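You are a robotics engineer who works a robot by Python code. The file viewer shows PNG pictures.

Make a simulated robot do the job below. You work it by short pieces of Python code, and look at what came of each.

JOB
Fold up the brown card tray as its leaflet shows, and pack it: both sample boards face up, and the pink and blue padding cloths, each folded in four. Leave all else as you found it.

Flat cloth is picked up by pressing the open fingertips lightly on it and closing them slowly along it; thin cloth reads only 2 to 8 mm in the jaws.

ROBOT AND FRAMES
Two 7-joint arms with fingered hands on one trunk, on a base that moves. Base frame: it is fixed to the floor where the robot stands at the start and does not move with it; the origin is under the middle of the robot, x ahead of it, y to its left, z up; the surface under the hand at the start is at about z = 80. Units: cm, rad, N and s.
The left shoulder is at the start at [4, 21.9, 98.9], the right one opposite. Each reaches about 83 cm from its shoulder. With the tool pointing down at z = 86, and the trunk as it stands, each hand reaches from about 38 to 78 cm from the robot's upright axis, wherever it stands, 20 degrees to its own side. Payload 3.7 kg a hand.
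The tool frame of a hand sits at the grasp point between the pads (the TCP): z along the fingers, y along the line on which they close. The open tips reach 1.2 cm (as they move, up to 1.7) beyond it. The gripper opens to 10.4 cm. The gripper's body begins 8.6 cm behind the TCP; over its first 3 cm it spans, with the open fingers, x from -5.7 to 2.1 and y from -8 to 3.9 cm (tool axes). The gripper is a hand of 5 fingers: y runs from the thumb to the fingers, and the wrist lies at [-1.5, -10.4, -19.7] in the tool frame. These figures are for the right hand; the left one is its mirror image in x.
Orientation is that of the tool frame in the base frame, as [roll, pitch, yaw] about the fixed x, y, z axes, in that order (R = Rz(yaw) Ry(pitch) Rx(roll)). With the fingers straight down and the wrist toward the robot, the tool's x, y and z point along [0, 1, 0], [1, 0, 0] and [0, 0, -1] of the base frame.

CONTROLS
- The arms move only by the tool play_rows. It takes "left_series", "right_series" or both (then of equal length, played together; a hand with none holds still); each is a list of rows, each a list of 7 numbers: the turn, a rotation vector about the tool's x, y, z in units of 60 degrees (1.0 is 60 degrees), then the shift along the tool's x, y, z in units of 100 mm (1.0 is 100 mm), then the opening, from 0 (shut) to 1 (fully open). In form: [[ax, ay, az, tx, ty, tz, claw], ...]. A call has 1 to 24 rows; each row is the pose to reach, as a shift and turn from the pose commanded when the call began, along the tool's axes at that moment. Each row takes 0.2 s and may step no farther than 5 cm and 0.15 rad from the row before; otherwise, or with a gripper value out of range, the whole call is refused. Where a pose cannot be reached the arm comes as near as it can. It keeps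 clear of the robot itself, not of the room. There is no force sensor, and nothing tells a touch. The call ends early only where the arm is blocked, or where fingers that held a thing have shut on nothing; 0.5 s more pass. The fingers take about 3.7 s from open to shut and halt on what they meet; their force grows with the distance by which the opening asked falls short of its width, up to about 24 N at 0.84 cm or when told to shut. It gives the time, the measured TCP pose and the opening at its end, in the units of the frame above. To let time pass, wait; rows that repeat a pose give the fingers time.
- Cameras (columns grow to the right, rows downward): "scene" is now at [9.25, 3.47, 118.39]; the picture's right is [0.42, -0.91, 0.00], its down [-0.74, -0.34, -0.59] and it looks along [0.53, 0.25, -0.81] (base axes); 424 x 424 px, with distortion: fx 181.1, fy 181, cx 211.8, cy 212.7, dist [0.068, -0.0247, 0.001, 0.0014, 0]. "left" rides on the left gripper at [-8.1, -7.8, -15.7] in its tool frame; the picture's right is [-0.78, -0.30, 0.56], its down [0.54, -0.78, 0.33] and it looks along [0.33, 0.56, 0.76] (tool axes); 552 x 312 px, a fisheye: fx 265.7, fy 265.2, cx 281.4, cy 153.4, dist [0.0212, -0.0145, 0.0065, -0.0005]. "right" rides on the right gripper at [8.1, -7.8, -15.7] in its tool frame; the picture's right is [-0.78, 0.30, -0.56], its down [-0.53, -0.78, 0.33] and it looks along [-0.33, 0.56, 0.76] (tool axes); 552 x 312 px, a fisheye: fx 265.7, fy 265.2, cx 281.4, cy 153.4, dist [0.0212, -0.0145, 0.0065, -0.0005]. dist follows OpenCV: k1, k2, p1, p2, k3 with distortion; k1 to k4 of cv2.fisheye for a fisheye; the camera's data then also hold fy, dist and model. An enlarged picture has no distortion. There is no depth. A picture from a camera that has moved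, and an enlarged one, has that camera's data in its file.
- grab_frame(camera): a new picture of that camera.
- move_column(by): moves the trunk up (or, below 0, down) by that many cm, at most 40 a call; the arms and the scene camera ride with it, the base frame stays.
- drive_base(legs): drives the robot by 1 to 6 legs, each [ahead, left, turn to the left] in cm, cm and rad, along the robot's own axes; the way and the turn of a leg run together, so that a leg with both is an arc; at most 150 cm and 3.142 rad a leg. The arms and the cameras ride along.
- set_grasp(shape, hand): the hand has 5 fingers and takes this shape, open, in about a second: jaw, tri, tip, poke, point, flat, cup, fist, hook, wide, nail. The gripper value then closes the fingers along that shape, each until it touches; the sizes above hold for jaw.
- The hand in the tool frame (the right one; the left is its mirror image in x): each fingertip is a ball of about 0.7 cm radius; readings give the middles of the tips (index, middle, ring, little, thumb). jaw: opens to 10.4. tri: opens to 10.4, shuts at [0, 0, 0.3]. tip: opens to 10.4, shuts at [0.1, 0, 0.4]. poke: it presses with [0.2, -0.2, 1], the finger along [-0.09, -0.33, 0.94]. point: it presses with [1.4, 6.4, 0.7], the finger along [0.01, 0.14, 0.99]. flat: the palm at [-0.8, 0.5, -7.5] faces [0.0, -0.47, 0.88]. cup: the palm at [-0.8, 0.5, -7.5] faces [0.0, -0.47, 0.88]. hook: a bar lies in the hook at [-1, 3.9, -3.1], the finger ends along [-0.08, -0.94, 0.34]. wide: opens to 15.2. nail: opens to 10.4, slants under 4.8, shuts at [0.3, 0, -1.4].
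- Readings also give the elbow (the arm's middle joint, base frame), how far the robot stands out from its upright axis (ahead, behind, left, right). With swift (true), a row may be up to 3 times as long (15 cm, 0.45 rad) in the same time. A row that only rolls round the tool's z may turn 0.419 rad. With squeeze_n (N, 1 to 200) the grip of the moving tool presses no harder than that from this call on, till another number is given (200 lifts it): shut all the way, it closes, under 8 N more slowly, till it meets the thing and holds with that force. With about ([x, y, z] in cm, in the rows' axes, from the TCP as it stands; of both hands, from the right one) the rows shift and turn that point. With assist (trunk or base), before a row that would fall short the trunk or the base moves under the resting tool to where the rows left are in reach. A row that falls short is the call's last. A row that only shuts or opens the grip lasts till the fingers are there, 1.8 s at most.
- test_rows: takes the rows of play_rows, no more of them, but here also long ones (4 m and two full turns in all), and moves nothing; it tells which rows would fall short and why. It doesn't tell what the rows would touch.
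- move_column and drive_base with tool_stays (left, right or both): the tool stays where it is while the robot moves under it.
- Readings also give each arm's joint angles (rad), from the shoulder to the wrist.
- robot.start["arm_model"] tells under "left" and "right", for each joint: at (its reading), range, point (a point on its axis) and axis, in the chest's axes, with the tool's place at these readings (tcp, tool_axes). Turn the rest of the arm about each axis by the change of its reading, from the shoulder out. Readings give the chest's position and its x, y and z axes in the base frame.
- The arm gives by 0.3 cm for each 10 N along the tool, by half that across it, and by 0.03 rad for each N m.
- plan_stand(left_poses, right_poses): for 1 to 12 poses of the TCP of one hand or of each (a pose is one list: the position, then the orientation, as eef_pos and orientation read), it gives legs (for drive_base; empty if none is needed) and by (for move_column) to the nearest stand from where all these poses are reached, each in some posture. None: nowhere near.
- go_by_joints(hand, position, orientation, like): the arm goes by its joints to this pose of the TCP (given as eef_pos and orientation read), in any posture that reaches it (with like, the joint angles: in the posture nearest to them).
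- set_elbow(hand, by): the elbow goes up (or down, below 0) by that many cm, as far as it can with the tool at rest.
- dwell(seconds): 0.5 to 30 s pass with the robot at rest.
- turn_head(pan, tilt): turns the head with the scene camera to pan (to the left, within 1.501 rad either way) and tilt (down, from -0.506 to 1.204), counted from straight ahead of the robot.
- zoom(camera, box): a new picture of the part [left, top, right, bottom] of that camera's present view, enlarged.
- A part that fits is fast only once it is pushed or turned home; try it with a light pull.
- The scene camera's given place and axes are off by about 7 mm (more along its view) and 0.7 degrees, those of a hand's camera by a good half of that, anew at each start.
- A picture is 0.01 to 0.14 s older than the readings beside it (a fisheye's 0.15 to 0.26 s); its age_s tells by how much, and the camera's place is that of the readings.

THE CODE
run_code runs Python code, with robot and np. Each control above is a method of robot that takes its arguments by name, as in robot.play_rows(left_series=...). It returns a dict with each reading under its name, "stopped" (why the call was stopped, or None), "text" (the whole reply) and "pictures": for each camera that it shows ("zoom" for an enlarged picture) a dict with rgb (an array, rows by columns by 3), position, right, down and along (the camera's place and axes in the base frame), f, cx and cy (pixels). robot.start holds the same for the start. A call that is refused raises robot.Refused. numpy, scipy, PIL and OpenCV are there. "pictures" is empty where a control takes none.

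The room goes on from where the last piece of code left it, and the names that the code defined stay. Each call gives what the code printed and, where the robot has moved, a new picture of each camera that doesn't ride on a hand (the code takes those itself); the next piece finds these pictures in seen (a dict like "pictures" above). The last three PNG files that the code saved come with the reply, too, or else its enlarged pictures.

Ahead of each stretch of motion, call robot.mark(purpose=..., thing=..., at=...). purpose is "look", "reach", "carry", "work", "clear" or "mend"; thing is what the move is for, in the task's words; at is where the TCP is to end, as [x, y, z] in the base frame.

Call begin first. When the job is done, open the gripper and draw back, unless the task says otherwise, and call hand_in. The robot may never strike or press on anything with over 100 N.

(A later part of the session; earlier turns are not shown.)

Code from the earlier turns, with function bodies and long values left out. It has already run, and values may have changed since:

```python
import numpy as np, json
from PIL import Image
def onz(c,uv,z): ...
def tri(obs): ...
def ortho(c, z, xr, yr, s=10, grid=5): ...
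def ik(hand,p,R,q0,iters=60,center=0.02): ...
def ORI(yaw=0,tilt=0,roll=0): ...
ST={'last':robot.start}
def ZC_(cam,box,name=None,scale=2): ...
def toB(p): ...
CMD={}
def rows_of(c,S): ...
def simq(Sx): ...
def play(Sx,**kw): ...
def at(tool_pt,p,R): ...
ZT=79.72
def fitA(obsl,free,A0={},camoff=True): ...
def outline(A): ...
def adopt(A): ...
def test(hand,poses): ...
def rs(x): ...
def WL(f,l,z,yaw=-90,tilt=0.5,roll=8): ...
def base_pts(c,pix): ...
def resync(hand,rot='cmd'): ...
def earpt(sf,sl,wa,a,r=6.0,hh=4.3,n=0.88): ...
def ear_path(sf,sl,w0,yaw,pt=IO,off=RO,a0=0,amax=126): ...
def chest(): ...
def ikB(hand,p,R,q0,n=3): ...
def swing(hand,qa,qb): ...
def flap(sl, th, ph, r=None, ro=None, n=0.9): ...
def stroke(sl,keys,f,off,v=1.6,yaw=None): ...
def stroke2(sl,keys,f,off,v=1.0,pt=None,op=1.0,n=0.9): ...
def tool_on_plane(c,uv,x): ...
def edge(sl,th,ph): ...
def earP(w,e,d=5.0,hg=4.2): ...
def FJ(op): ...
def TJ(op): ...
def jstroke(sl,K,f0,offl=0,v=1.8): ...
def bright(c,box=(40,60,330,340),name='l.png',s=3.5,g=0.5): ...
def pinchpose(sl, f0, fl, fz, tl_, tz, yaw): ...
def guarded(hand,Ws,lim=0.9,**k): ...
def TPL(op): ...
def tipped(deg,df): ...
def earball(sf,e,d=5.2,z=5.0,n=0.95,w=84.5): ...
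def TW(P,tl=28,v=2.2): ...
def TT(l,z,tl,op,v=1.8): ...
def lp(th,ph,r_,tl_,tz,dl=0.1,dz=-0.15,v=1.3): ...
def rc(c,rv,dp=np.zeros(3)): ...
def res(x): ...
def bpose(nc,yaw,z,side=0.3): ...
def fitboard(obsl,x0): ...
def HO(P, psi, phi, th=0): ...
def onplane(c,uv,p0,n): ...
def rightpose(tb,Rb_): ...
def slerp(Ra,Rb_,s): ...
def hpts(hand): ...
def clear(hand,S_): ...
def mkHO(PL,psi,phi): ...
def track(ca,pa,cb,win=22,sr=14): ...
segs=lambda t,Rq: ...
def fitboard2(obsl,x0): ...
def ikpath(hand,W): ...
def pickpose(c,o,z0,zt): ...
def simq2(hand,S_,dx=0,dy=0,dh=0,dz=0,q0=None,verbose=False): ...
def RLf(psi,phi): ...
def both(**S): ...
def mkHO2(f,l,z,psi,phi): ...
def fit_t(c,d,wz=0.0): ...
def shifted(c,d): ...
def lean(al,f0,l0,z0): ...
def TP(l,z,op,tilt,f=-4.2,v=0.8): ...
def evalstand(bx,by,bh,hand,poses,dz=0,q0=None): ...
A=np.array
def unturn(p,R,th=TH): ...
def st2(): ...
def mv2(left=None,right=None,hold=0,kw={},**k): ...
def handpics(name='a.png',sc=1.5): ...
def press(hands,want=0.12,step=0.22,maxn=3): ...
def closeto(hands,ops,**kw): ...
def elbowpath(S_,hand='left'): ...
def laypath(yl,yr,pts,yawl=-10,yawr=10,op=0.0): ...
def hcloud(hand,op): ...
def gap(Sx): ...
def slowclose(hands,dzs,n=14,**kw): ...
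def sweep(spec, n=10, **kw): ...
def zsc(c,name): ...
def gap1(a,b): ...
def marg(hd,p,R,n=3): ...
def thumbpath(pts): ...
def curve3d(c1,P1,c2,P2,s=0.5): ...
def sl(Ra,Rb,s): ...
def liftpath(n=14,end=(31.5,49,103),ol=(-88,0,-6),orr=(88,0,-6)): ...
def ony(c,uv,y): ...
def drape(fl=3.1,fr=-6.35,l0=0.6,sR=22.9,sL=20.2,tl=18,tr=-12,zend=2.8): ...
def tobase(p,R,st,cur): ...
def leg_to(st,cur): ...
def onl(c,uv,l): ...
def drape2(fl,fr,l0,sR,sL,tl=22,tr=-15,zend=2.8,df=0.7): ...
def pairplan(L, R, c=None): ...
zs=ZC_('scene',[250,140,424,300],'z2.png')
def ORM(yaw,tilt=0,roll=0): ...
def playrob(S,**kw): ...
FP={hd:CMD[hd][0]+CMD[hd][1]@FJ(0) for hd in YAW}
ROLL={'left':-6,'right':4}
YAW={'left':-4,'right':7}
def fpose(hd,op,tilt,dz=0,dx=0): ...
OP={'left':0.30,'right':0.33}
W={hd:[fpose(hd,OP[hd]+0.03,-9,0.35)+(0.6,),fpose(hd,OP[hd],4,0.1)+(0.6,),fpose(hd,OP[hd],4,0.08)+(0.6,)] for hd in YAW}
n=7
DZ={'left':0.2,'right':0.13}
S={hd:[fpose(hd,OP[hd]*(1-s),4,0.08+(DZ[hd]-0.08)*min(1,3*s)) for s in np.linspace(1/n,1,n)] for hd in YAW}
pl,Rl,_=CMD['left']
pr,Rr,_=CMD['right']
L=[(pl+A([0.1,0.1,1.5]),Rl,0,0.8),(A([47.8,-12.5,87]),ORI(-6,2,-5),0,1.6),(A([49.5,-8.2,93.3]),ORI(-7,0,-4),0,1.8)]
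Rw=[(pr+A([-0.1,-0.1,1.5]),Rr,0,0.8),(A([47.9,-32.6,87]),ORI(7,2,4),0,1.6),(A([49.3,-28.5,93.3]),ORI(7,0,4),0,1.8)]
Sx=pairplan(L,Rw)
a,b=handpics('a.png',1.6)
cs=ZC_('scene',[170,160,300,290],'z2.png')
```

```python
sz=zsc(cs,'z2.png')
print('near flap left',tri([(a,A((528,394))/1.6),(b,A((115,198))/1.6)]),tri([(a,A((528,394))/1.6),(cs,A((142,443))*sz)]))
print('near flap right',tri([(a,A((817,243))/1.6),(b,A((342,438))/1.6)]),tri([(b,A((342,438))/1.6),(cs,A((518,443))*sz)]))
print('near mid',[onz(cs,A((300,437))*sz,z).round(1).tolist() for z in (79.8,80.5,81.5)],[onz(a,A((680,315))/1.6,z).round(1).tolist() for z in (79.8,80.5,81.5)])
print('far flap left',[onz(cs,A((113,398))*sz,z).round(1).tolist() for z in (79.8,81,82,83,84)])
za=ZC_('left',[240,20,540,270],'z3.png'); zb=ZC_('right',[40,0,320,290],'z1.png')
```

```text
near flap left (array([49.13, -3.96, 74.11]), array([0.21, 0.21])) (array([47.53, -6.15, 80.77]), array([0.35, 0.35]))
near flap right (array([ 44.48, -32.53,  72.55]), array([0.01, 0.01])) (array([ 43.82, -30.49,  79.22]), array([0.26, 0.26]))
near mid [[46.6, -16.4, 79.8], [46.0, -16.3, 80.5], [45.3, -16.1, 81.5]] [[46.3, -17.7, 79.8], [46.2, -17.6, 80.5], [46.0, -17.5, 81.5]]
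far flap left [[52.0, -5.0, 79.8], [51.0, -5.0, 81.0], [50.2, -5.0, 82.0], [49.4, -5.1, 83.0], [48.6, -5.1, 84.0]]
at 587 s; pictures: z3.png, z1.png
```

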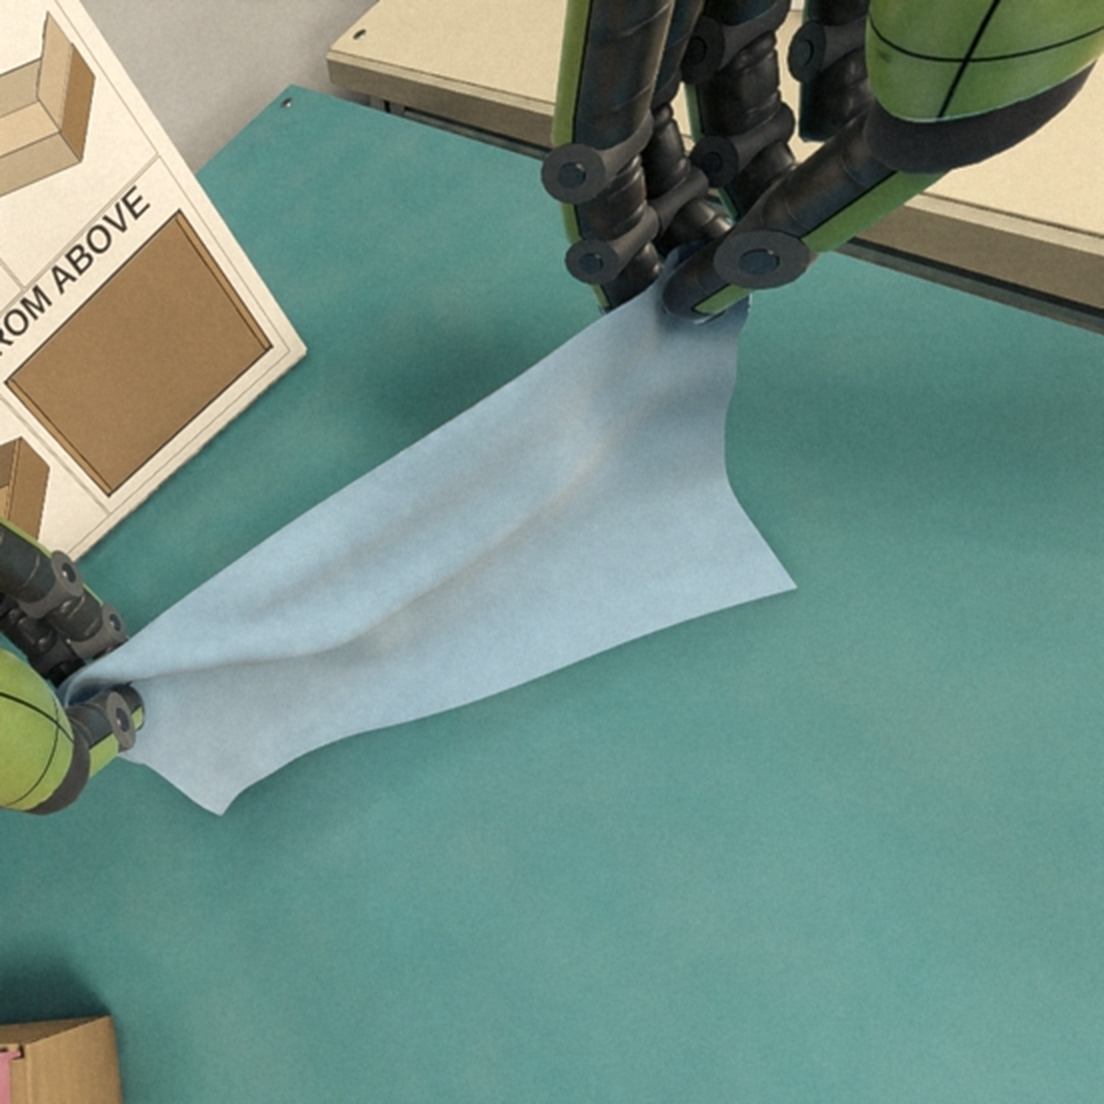

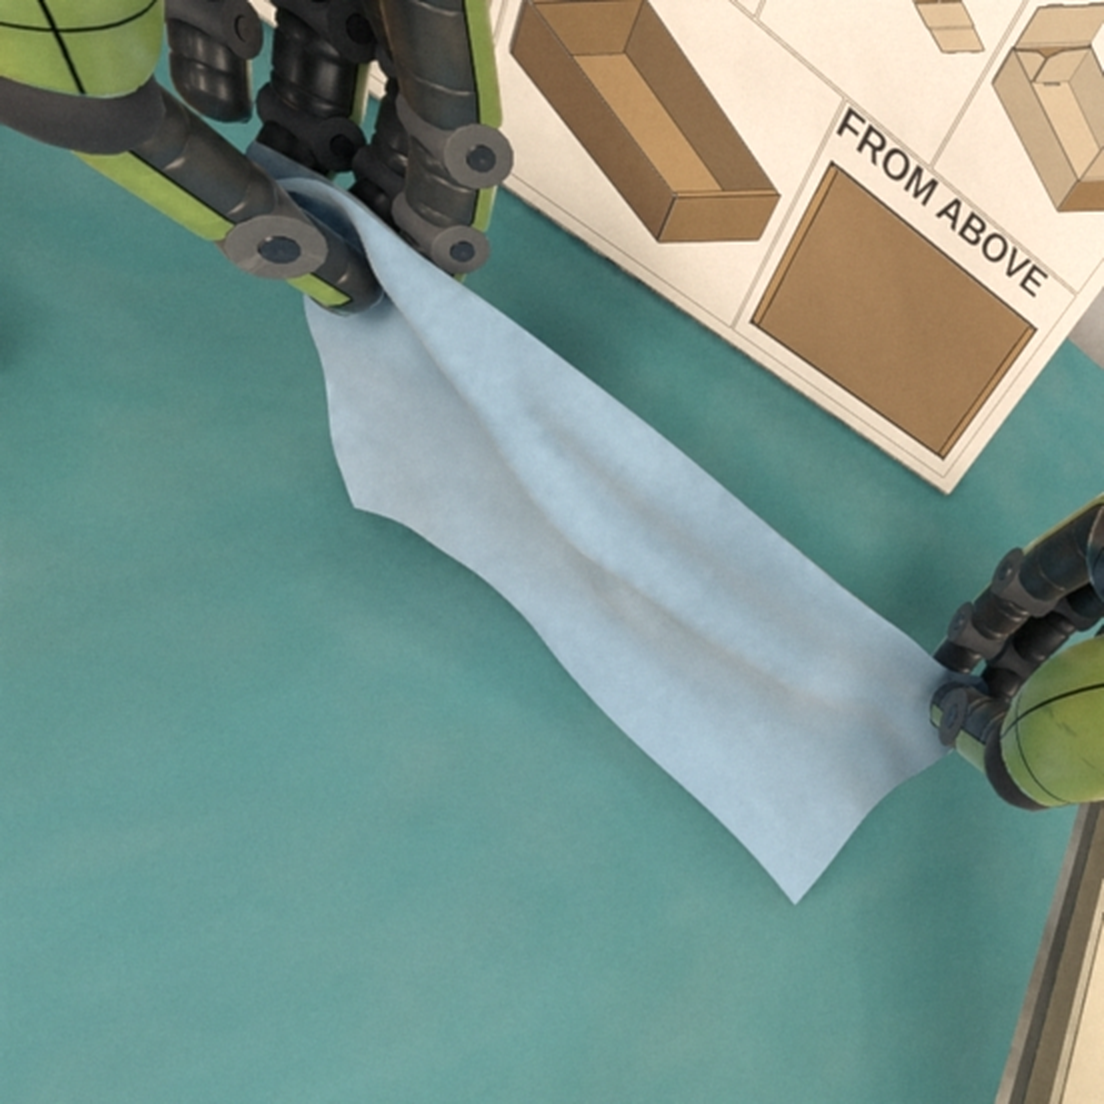

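```python
L=[(A([51.0,-8.3,95.6]),ORI(-7,0,-4),0,1.8)]
Rw=[(A([51.0,-28.3,98.6]),ORI(7,0,4),0,1.8)]
Sx=pairplan(L,Rw); Sx={k:v+[v[-1]] for k,v in Sx.items()}; print(gap(Sx)); simq(Sx)
robot.mark(purpose='work',thing='blue padding cloth: first fold',at=[float(x) for x in L[-1][0]])
ok=play(Sx); st2()
za=ZC_('left',[240,0,540,270],'z3.png'); zb=ZC_('right',[40,0,320,290],'z1.png'); cs=ZC_('scene',[170,160,280,250],'z2.png')
```

```text
[3.2, 3.3, 3.5, 3.5]
left 4 min margin 0.70 at 3 [ 1.4   0.44 -1.48  1.53  0.83 -1.27  1.26]
right 4 min margin 0.92 at 3 [ 1.4   0.57 -1.35  1.34  1.17 -1.05  0.51]
left t 588.4 [51.05 -8.24 95.54] dev [ 0.05  0.06 -0.06] w 0.58 elbow [30.2, 23.41, 115.71] q [ 1.41  0.44 -1.5   1.53  0.84 -1.27  1.27]
    tips [[52.09, -9.04, 95.24], [52.18, -7.26, 95.16], [51.89, -5.68, 95.3], [50.61, -8.4, 95.42]]
right t 588.4 [ 51.03 -28.29  98.63] dev [0.03 0.01 0.03] w 0.38 elbow [14.87, -46.1, 116.4] q [ 1.42  0.57 -1.38  1.35  1.18 -1.04  0.52]
    tips [[51.98, -27.45, 98.23], [51.74, -29.16, 98.26], [51.78, -30.97, 98.45], [50.78, -28.13, 98.53]]
at 591 s; pictures: scene, z3.png, z1.png, z2.png
```

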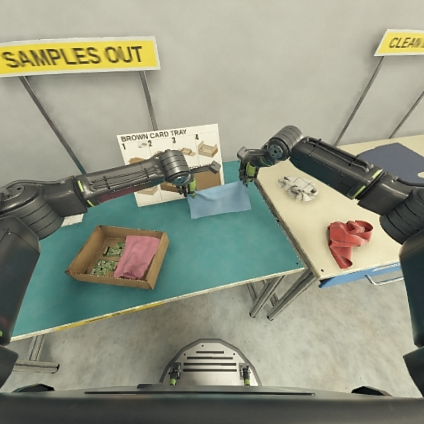

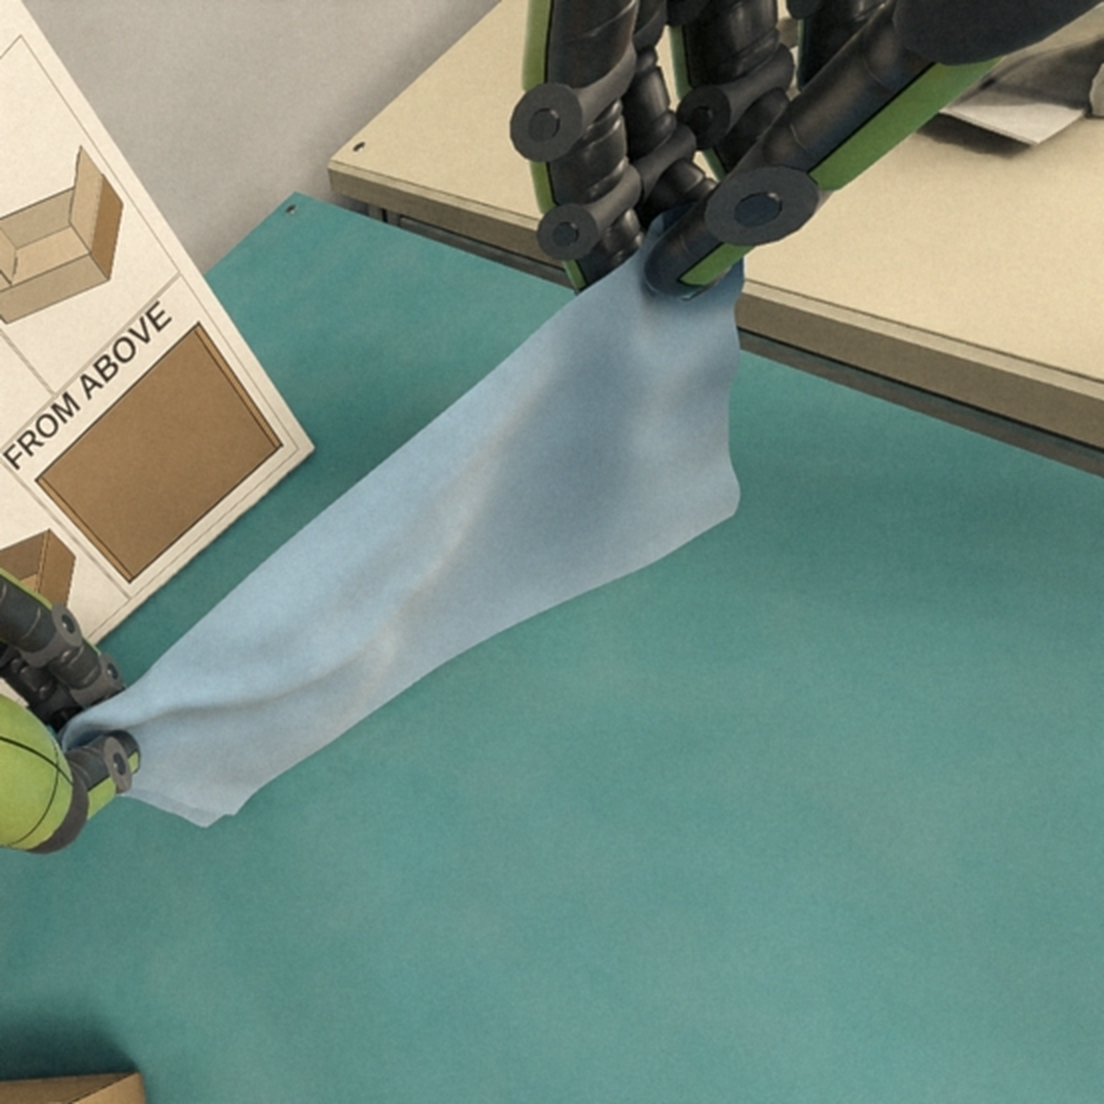

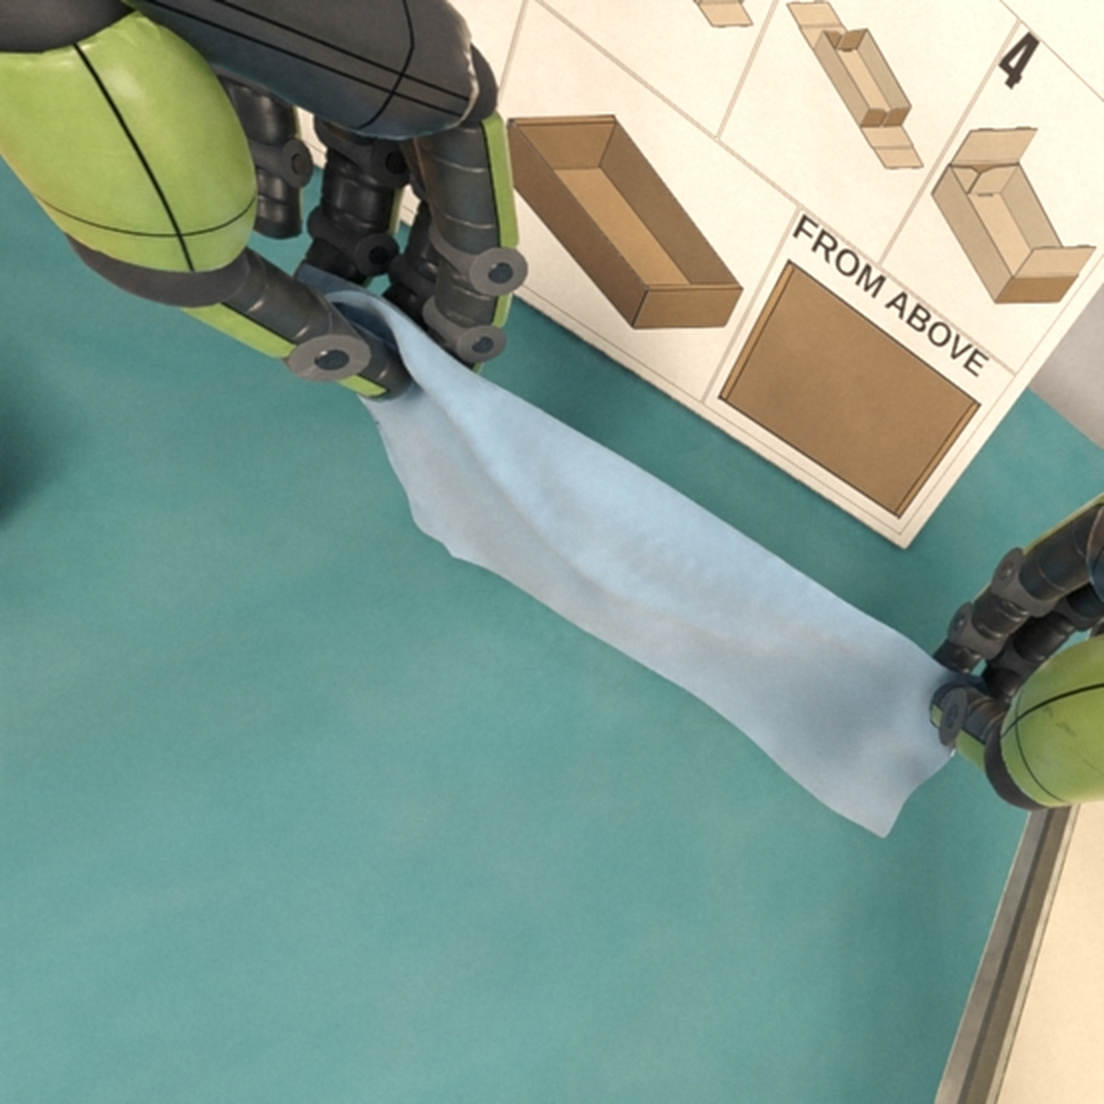

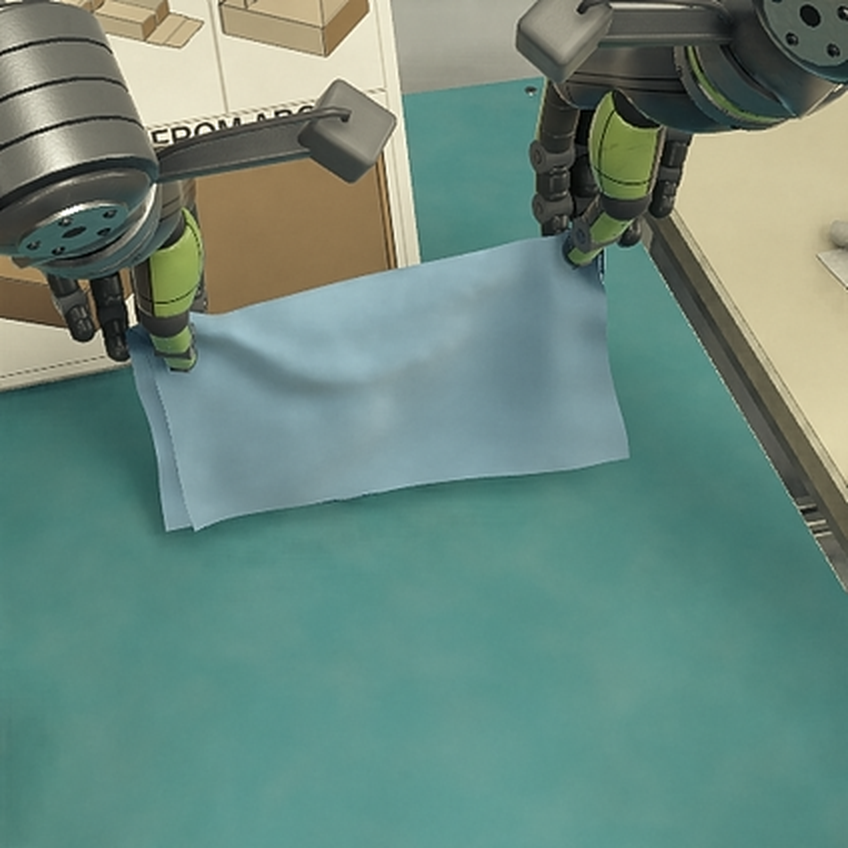

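```python
sz=zsc(cs,'z2.png')
print('near flap left',tri([(za,A((236,815))*.5),(cs,A((197,530))*sz)]),tri([(zb,A((453,556))*.5),(cs,A((197,530))*sz)]))
print('far flap left',tri([(za,A((207,827))*.5),(cs,A((166,531))*sz)]),tri([(zb,A((417,526))*.5),(cs,A((166,531))*sz)]))
print('near flap right',tri([(zb,A((885,837))*.5),(cs,A((629,458))*sz)]),tri([(za,A((737,512))*.5),(cs,A((629,458))*sz)]))
def onx(c,uv,x):
    p0=c['position']; p1=onz(c,uv,80.0); return p0+(p1-p0)*(x-p0[0])/(p1[0]-p0[0])
for uv in [(197,530),(340,499),(480,480),(629,458)]: print(uv,[onx(cs,A(uv)*sz,x).round(1).tolist() for x in (49.5,50.5,51.5)])
```

```text
near flap left (array([50.08, -8.3 , 82.92]), array([0.3, 0.3])) (array([50.95, -8.77, 81.39]), array([0.22, 0.22]))
far flap left (array([50.36, -6.67, 82.91]), array([0.3, 0.3])) (array([51.06, -7.02, 81.67]), array([0.11, 0.11]))
near flap right (array([ 50.31, -33.16,  83.11]), array([0.27, 0.27])) (array([ 49.3 , -32.03,  83.96]), array([0.43, 0.43]))
(197, 530) [[49.5, -8.5, 83.4], [50.5, -8.6, 82.2], [51.5, -8.6, 81.0]]
(340, 499) [[49.5, -16.3, 84.2], [50.5, -16.5, 83.0], [51.5, -16.7, 81.8]]
(480, 480) [[49.5, -24.0, 84.1], [50.5, -24.4, 82.9], [51.5, -24.7, 81.7]]
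(629, 458) [[49.5, -32.4, 84.1], [50.5, -33.0, 82.9], [51.5, -33.5, 81.7]]
at 591 s; pictures: none, as the robot has not moved
```

```python
pl_=[(52.5,-6.6,93.3,0,1.6),(48.0,-6.5,91.3,3,1.3),(43.2,-6.8,87.8,10,1.5),(37.6,-7.1,83.9,18,1.5),(33.3,-7.3,82.2,22,1.2)]
pr_=[(52.5,-26.6,96.1,0,1.6),(48.0,-26.5,94.0,3,1.3),(42.6,-26.8,90.0,10,1.5),(36.0,-27.1,85.0,18,1.5),(30.8,-27.3,82.2,22,1.2)]
L=[(A([x,y,z]),ORI(-7,t,-4),0,v) for x,y,z,t,v in pl_]; Rw=[(A([x,y,z]),ORI(7,t,4),0,v) for x,y,z,t,v in pr_]
Sx=pairplan(L,Rw); print(gap(Sx),clear('left',Sx['left'])); simq(Sx)
C=hcloud('left',0.4); P=L[-1][0]+A([-2,0,0])+C[:,:3]@L[-1][1].T; print('left hand vs tray: max l',max(toB(q)[1]+r for q,r in zip(P,C[:,3]) if q[2]-r<ZT+8))
tx=robot.test_rows(left_series=rows_of(CMD['left'],Sx['left']),right_series=rows_of(CMD['right'],Sx['right']))['text']; print(len(Sx['left']),tx[:40])
if tx.startswith('every'):
    robot.mark(purpose='work',thing='blue padding cloth: lay the first fold down',at=[float(x) for x in L[-1][0]])
    ok=play(Sx); st2()
    a,b=handpics('a.png',1.6); cs=ZC_('scene',[170,190,300,320],'z2.png')
    Image.fromarray(np.hstack([ortho(c,79.95,(20,56),(-38,0),s=12) for c in (a,b,cs)])).save('o.png')
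```

```text
[3.4, 3.4, 3.4, 3.5, 3.5, 3.6, 3.6, 3.7, 3.8, 3.8, 3.9, 3.9, 4.0, 4.1, 4.1, 4.2, 4.3, 4.3, 4.4, 4.5, 4.6, 4.6] -0.8
left 22 min margin 0.44 at 21 [ 0.58  0.49 -1.43  2.05 -0.38 -1.51  1.54]
right 22 min margin 0.38 at 21 [ 0.42  1.   -1.13  2.11 -0.16 -0.7   1.28]
left hand vs tray: max l -20.028818580624726
22 every row is in reach
left fingertips at
left t 599.2 [33.25 -7.32 82.18] dev [-0.05 -0.02 -0.02] w 0.58 elbow [25.27, 24.88, 103.4] q [ 0.98  0.46 -1.86  2.05 -0.17 -1.62  1.9 ]
    tips [[34.32, -8.13, 82.33], [34.45, -6.35, 82.2], [34.15, -4.77, 82.15], [32.84, -7.45, 82.02]]
right t 599.2 [ 30.84 -27.24  82.18] dev [ 0.04  0.06 -0.02] w 0.38 elbow [-3.92, -53.31, 105.51] q [ 0.59  1.03 -1.33  2.11 -0.22 -0.73  1.43]
    tips [[31.87, -26.39, 82.2], [31.64, -28.1, 82.06], [31.62, -29.92, 82.17], [30.58, -27.1, 82.08]]
at 601 s; pictures: scene, a.png, z2.png, o.png
```

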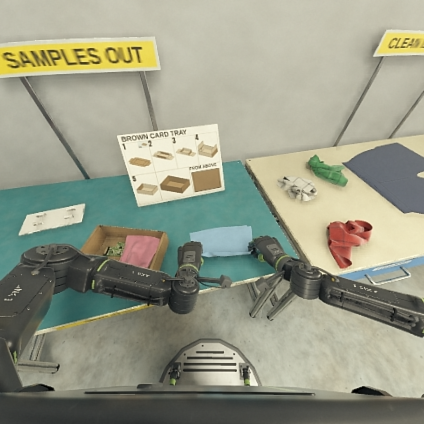

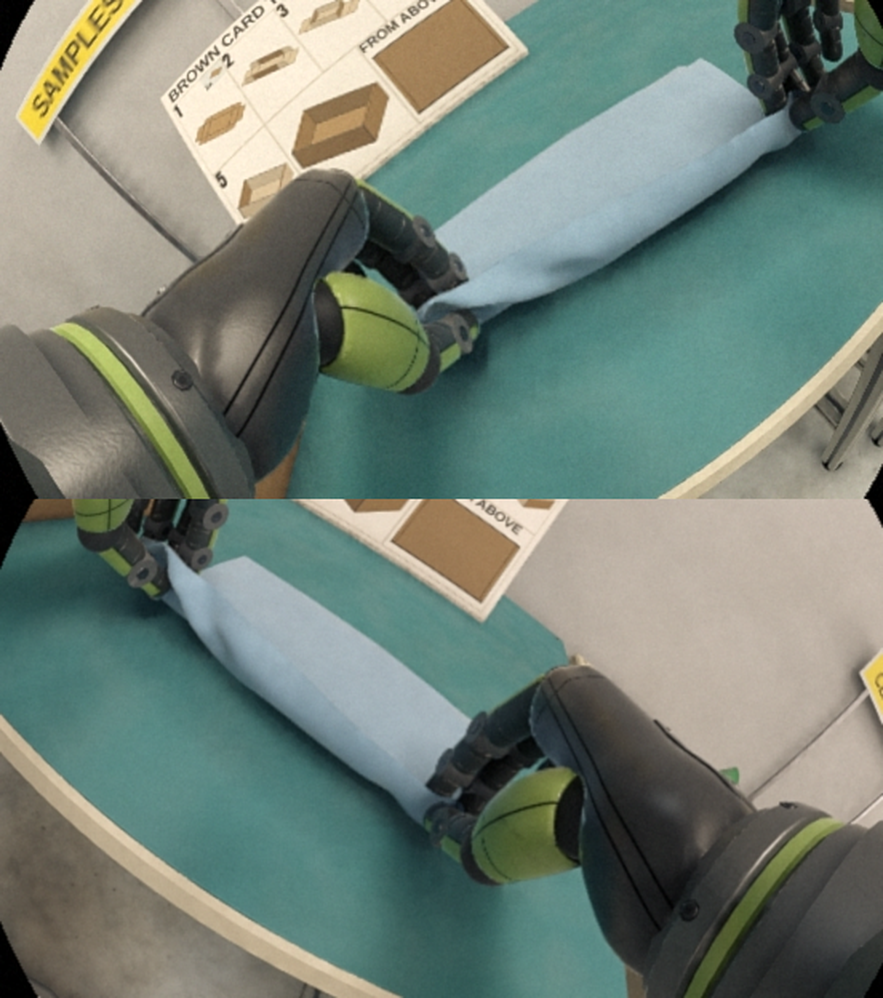

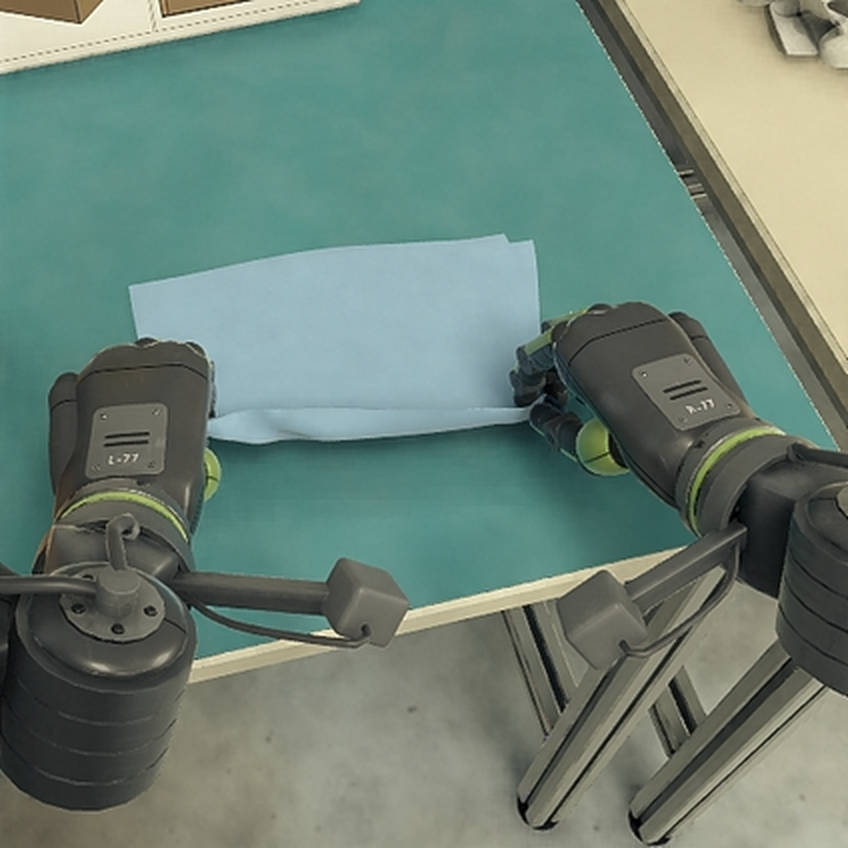

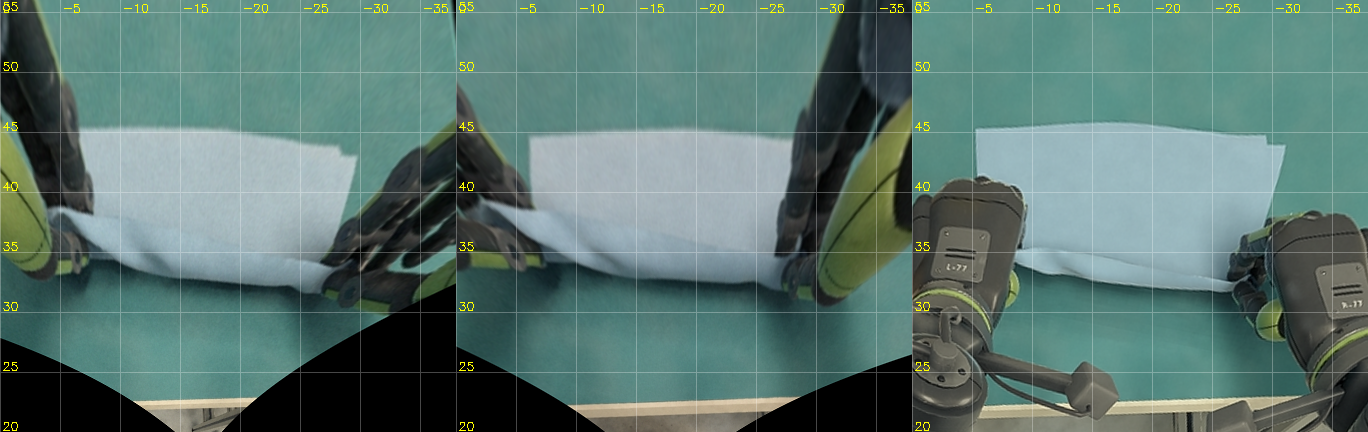

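```python
L=[(A([28.6,-7.3,82.4]),ORI(-7,18,-4),0.42,0.7)]; Rw=[(A([27.3,-27.3,82.4]),ORI(7,18,4),0.42,0.7)]
Sx=pairplan(L,Rw); Sx={k:v+[v[-1]] for k,v in Sx.items()}; simq(Sx)
tx=robot.test_rows(left_series=rows_of(CMD['left'],Sx['left']),right_series=rows_of(CMD['right'],Sx['right']))['text']; print(len(Sx['left']),tx[:200])
if tx.startswith('every'):
    robot.mark(purpose='clear',thing='blue padding cloth: let the first fold go',at=[float(x) for x in L[-1][0]])
    ok=play(Sx); st2()
    a,b=handpics('a.png',1.6); cs=ZC_('scene',[170,190,300,320],'z2.png')
    Image.fromarray(np.hstack([ortho(c,79.95,(20,56),(-38,0),s=12) for c in (a,b,cs)])).save('o.png')
```

```text
left 9 min margin 0.34 at 7 [ 0.49  0.46 -1.4   2.14 -0.39 -1.61  1.48]
right 9 min margin 0.28 at 8 [ 0.49  1.08 -1.24  2.21 -0.12 -0.77  1.32]
9 every row is in reach
left fingertips at the last pose, as now bent (base frame): [[29.7, -8.1, 82.4], [29.8, -6.3, 82.3], [29.5, -4.6, 82.3], [29.5, -3.1, 83.4], [28.2, -7.4, 82.2]]
right fingertips 
left t 606.3 [28.54 -7.31 82.39] dev [-0.06 -0.01 -0.01] w 4.18 elbow [24.7, 24.09, 102.1] q [ 0.94  0.43 -1.86  2.14 -0.15 -1.74  1.89]
    tips [[31.37, -8.29, 82.92], [31.62, -6.64, 82.8], [31.75, -5.02, 83.23], [25.9, -7.04, 81.18]]
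right t 606.3 [ 27.24 -27.26  82.41] dev [-0.06  0.04  0.01] w 4.23 elbow [-4.99, -54.2, 107.11] q [ 0.61  1.1  -1.38  2.21 -0.17 -0.79  1.42]
    tips [[30.03, -26.31, 83.02], [30.28, -27.93, 82.88], [30.4, -29.6, 83.19], [24.62, -27.53, 81.23]]
at 606 s; pictures: scene, a.png, z2.png, o.png
```

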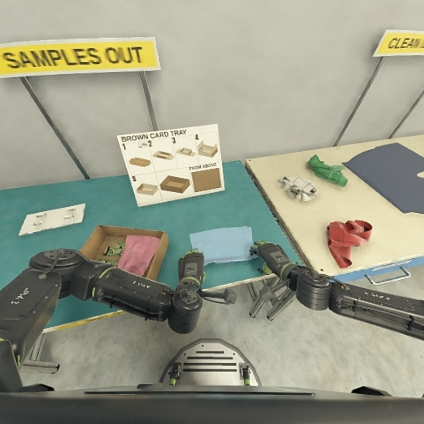

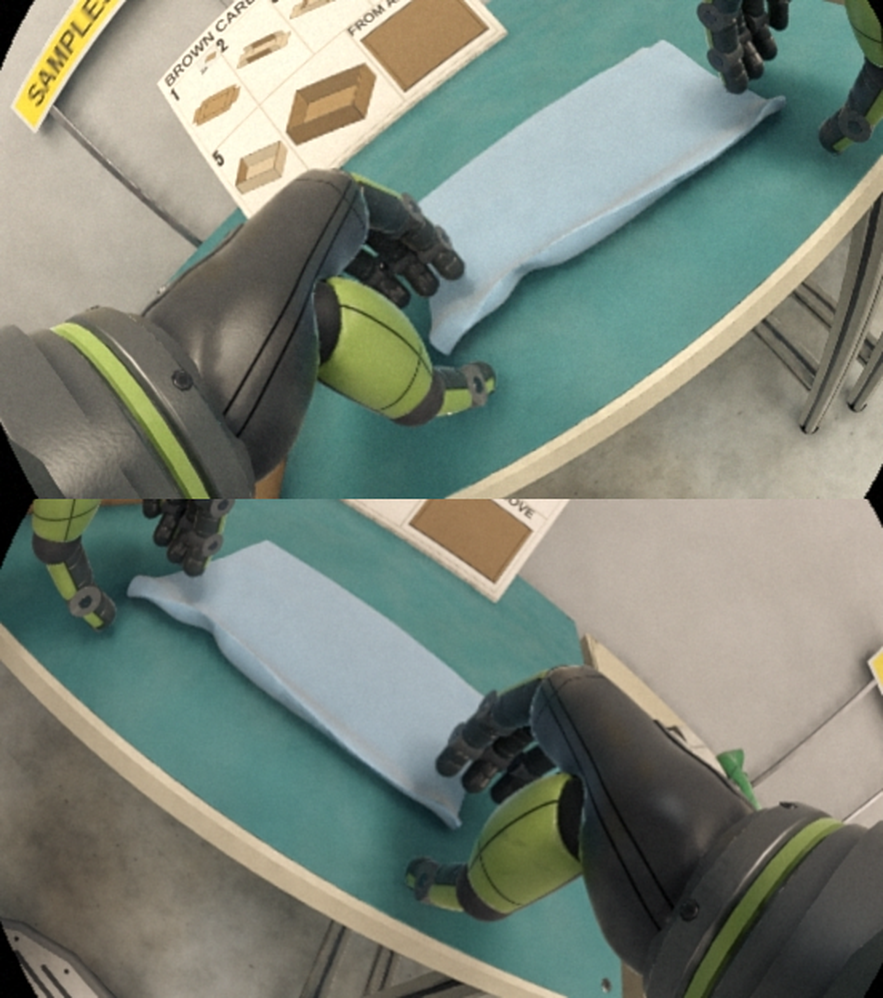

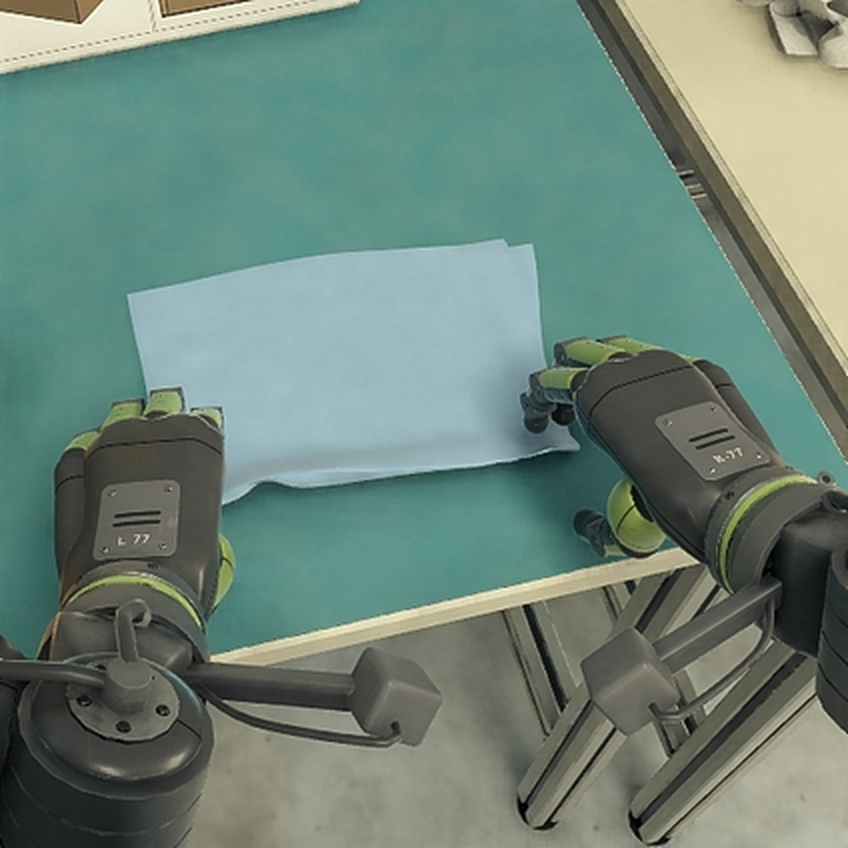

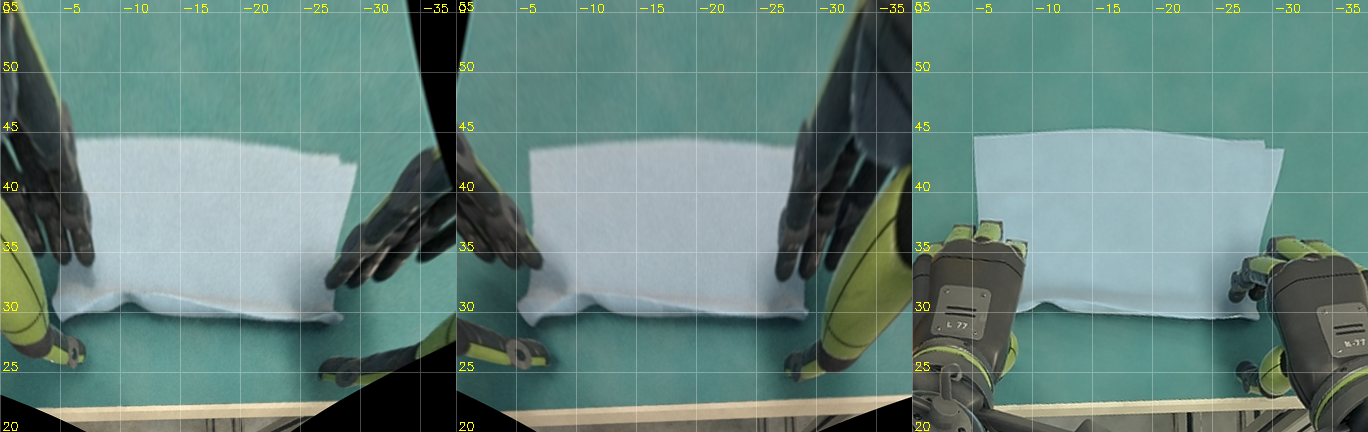

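```python
zc=ZC_('scene',[230,145,270,185],'z1.png'); zd=ZC_('left',[440,30,530,110],'z3.png')
s_=zsc(zs,'z2.png')
```

```text
at 606 s; pictures: z1.png, z3.png
```

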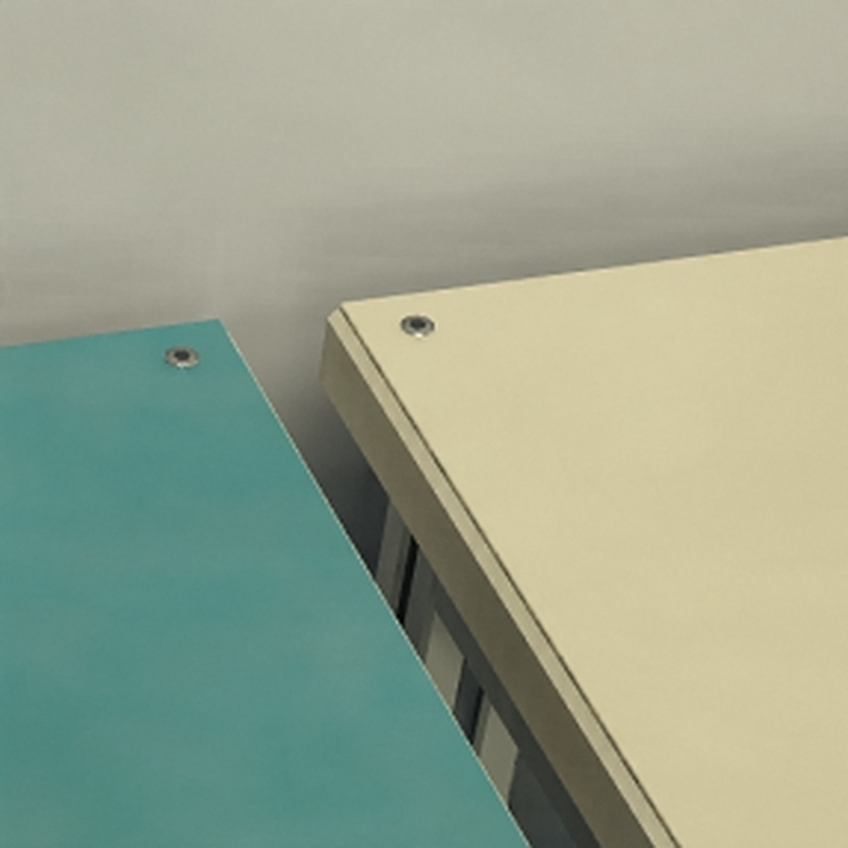

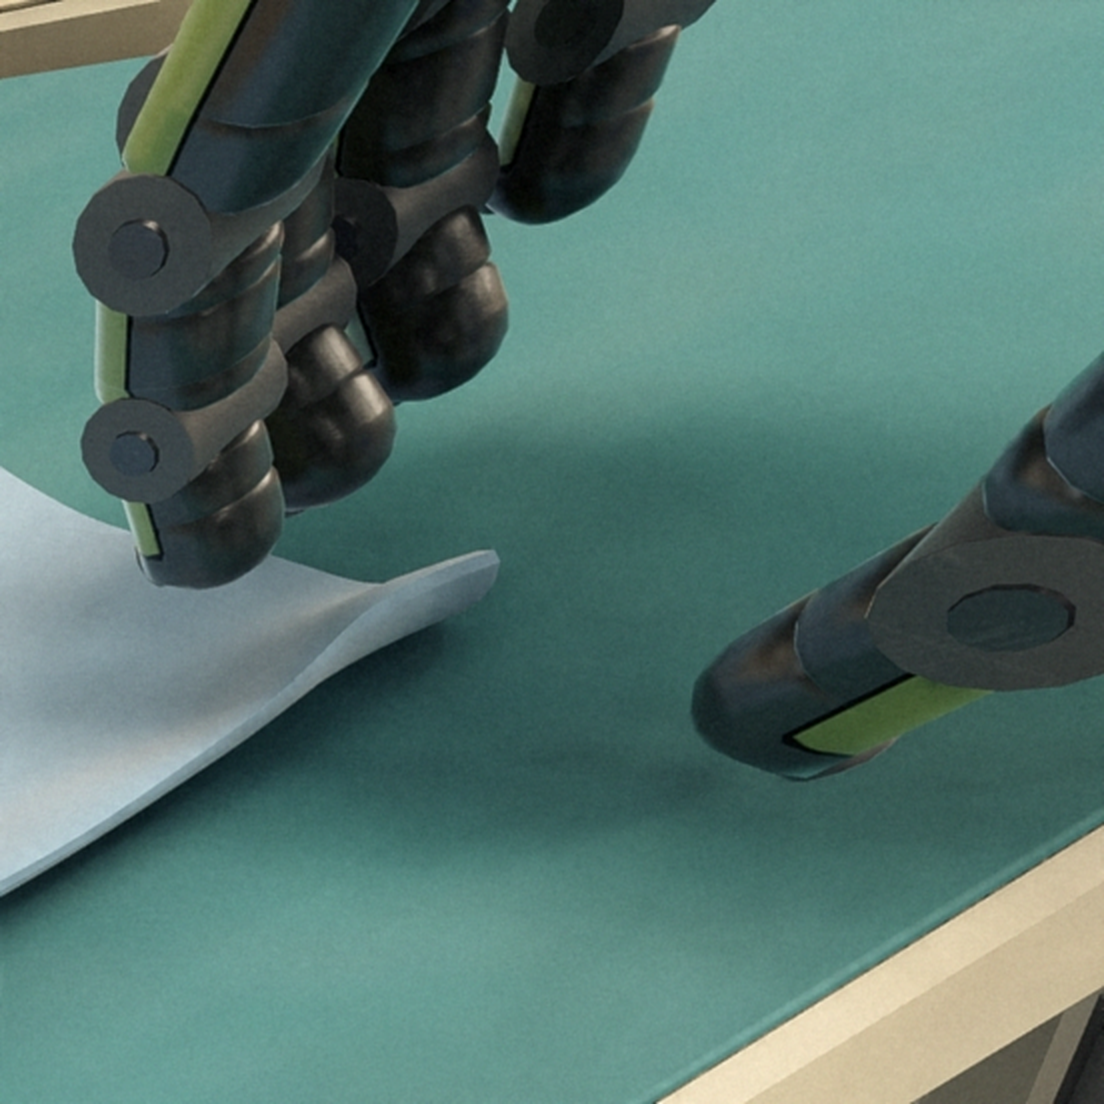

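```python
sc=zsc(zc,'z1.png')
print('neighbour screw',tri([(zc,A((417,325))*sc),(za,A((359,147))*.5)]),'our screw',tri([(zc,A((182,356))*sc),(za,A((291,209))*.5)]))
pl,Rl,_=CMD['left']; pr,Rr,_=CMD['right']
OB=(46,27,33)
hL=(A([31.0,-27.6,84.3]),ORI(-87)); wR=thumbpath([((39.5,-38.0,84.5),OB,0.8,3.0)])[0]
L=[(pl+A([0.6,-0.3,2.6]),sl(Rl,hL[1],0.1),0.45,1.6),(A([30.5,-13,87]),sl(Rl,hL[1],0.55),0.45,3.0),(hL[0],hL[1],0.45,3.0)]
Rw=[(pr+A([0.6,-1.0,2.8]),sl(Rr,wR[1],0.08),0.48,1.6),(A([36,-34,88]),sl(Rr,wR[1],0.6),0.65,3.0),wR]
Sx=pairplan(L,Rw); print(gap(Sx)); simq(Sx)
lowR=[min((p+R@c[:3])[2]-c[3] for c in hcloud('right',o) if (p+R@c[:3])[1]-c[3]<-43) if any((p+R@c[:3])[1]-c[3]<-43 for c in hcloud('right',o)) else 99 for p,R,o in Sx['right']]; print(np.round(lowR,1))
tx=robot.test_rows(left_series=rows_of(CMD['left'],Sx['left']),right_series=rows_of(CMD['right'],Sx['right']))['text']; print(len(Sx['left']),tx[:200])
```

```text
neighbour screw (array([ 98.4 , -50.02,  74.35]), array([0.28, 0.28])) our screw (array([100.5 , -43.35,  72.82]), array([0.21, 0.21]))
[6.0, 7.9, 10.8, 13.8, 13.6, 13.5, 13.6, 13.9, 12.4, 10.6, 8.2, 6.4, 5.8, 6.3]
left 14 min margin 0.27 at 1 [ 1.21  0.07 -1.62  1.36  1.24 -0.78 -0.  ]
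right 14 min margin -1.00 at 13 [ 1.16  0.36 -1.81  0.09 -0.03  1.61  1.65]
[99.  99.  99.  96.  95.6 93.8 93.8 93.8 93.2 92.  91.5 91.  90.6 90. ]
14 right hand would fall short: row 14 (row 14: the arm is stretched; short by 0.4 cm and 0.017 rad; the last pose is in reach with the trunk moved by -5.0 cm; with assist the robot looks for a place fro
at 606 s; pictures: scene
```

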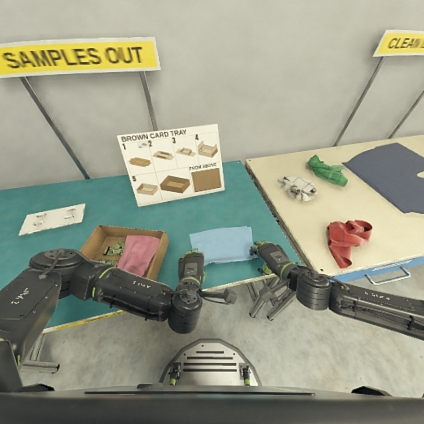

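```python
def simall(hd,S_):
    r=ST['last']; cp=np.array(r['chest position']); cR=np.array(r['chest axes']).T
    if abs(np.arctan2(cR[1,0],cR[0,0])-r['robot x, y, heading'][2])>0.05: cR=cR.T
    q=np.array(r[hd+'_joint angles']); out=[]
    for p,R,op in S_:
        q,ep,er,m=ik(hd,cR.T@(p-cp),cR.T@R,q,iters=16,center=0.01); out.append(np.r_[q,m,ep])
    return np.round(out,2)
for tp,OBw in [((33.5,-38.5,84.5),(46,27,33)),((34,-37.5,84.5),(46,27,20)),((35,-37,85),(46,20,15))]:
    wR=thumbpath([(tp,OBw,0.8,3.0)])[0]
    Rw=[(pr+A([0.6,-1.0,2.8]),sl(Rr,wR[1],0.08),0.48,1.6),(A([33,-33,88]),sl(Rr,wR[1],0.6),0.65,3.0),wR]
    Sx=pairplan(L,Rw); print(tp,gap(Sx)); print(simall('right',Sx['right'])[[3,6,9,-1]])
    tx=robot.test_rows(left_series=rows_of(CMD['left'],Sx['left']),right_series=rows_of(CMD['right'],Sx['right']))['text']; print(tx[:30])
print(tx)
```

```text
(33.5, -38.5, 84.5) [6.0, 7.9, 10.6, 13.4, 12.9, 12.4, 12.1, 11.8, 9.9, 8.3, 6.4, 4.2, 2.0, 1.6]
[[ 0.87  1.24 -1.47  2.07  0.37 -0.3   1.05  0.41  0.  ]
 [ 1.73  1.05 -2.47  1.77  0.65  0.32  1.04  0.07  0.  ]
 [ 1.51  0.99 -2.2   1.43  0.17  0.71  1.49  0.33  0.  ]
 [ 1.22  0.76 -1.84  0.83 -0.05  1.28  1.62  0.7   0.  ]]
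every row is in reach
left fin
(34, -37.5, 84.5) [5.9, 7.6, 10.0, 12.4, 12.9, 12.4, 12.0, 11.8, 9.7, 8.0, 5.9, 3.4, 1.2, 1.4]
[[ 0.81  1.23 -1.41  2.11  0.24 -0.37  1.12  0.38  0.  ]
 [ 1.62  1.14 -2.29  1.86  0.79  0.14  0.77  0.25  0.  ]
 [ 1.6   1.04 -2.3   1.6   0.31  0.48  1.26  0.24  0.  ]
 [ 1.32  0.91 -1.94  1.19 -0.02  0.89  1.48  0.6   0.  ]]
every row is in reach
left fin
(35, -37, 85) [5.8, 7.4, 9.6, 11.8, 12.9, 12.4, 12.0, 11.7, 9.7, 7.9, 5.6, 2.9, 1.4, 2.6]
[[ 0.82  1.22 -1.41  2.12  0.28 -0.43  1.08  0.36  0.  ]
 [ 1.63  1.14 -2.27  1.91  1.27  0.01  0.28  0.26  0.  ]
 [ 1.77  0.96 -2.49  1.66  0.46  0.35  1.17  0.05  0.  ]
 [ 1.49  0.87 -2.12  1.29 -0.04  0.71  1.55  0.41  0.  ]]
every row is in reach
left fin
every row is in reach
left fingertips at the last pose, as now bent (base frame): [[30.6, -30.5, 83.9], [32.3, -30.4, 83.9], [33.9, -30.4, 84.3], [35.4, -30.4, 85.5], [30.9, -24.7, 84.0]]
right fingertips at the last pose, as now bent (base frame): [[39.7, -31.3, 87.7], [41.0, -32.3, 87.3], [42.2, -33.4, 87.3], [43.4, -34.7, 88.1], [36.3, -35.6, 85.7]]
at 606 s; pictures: scene
```

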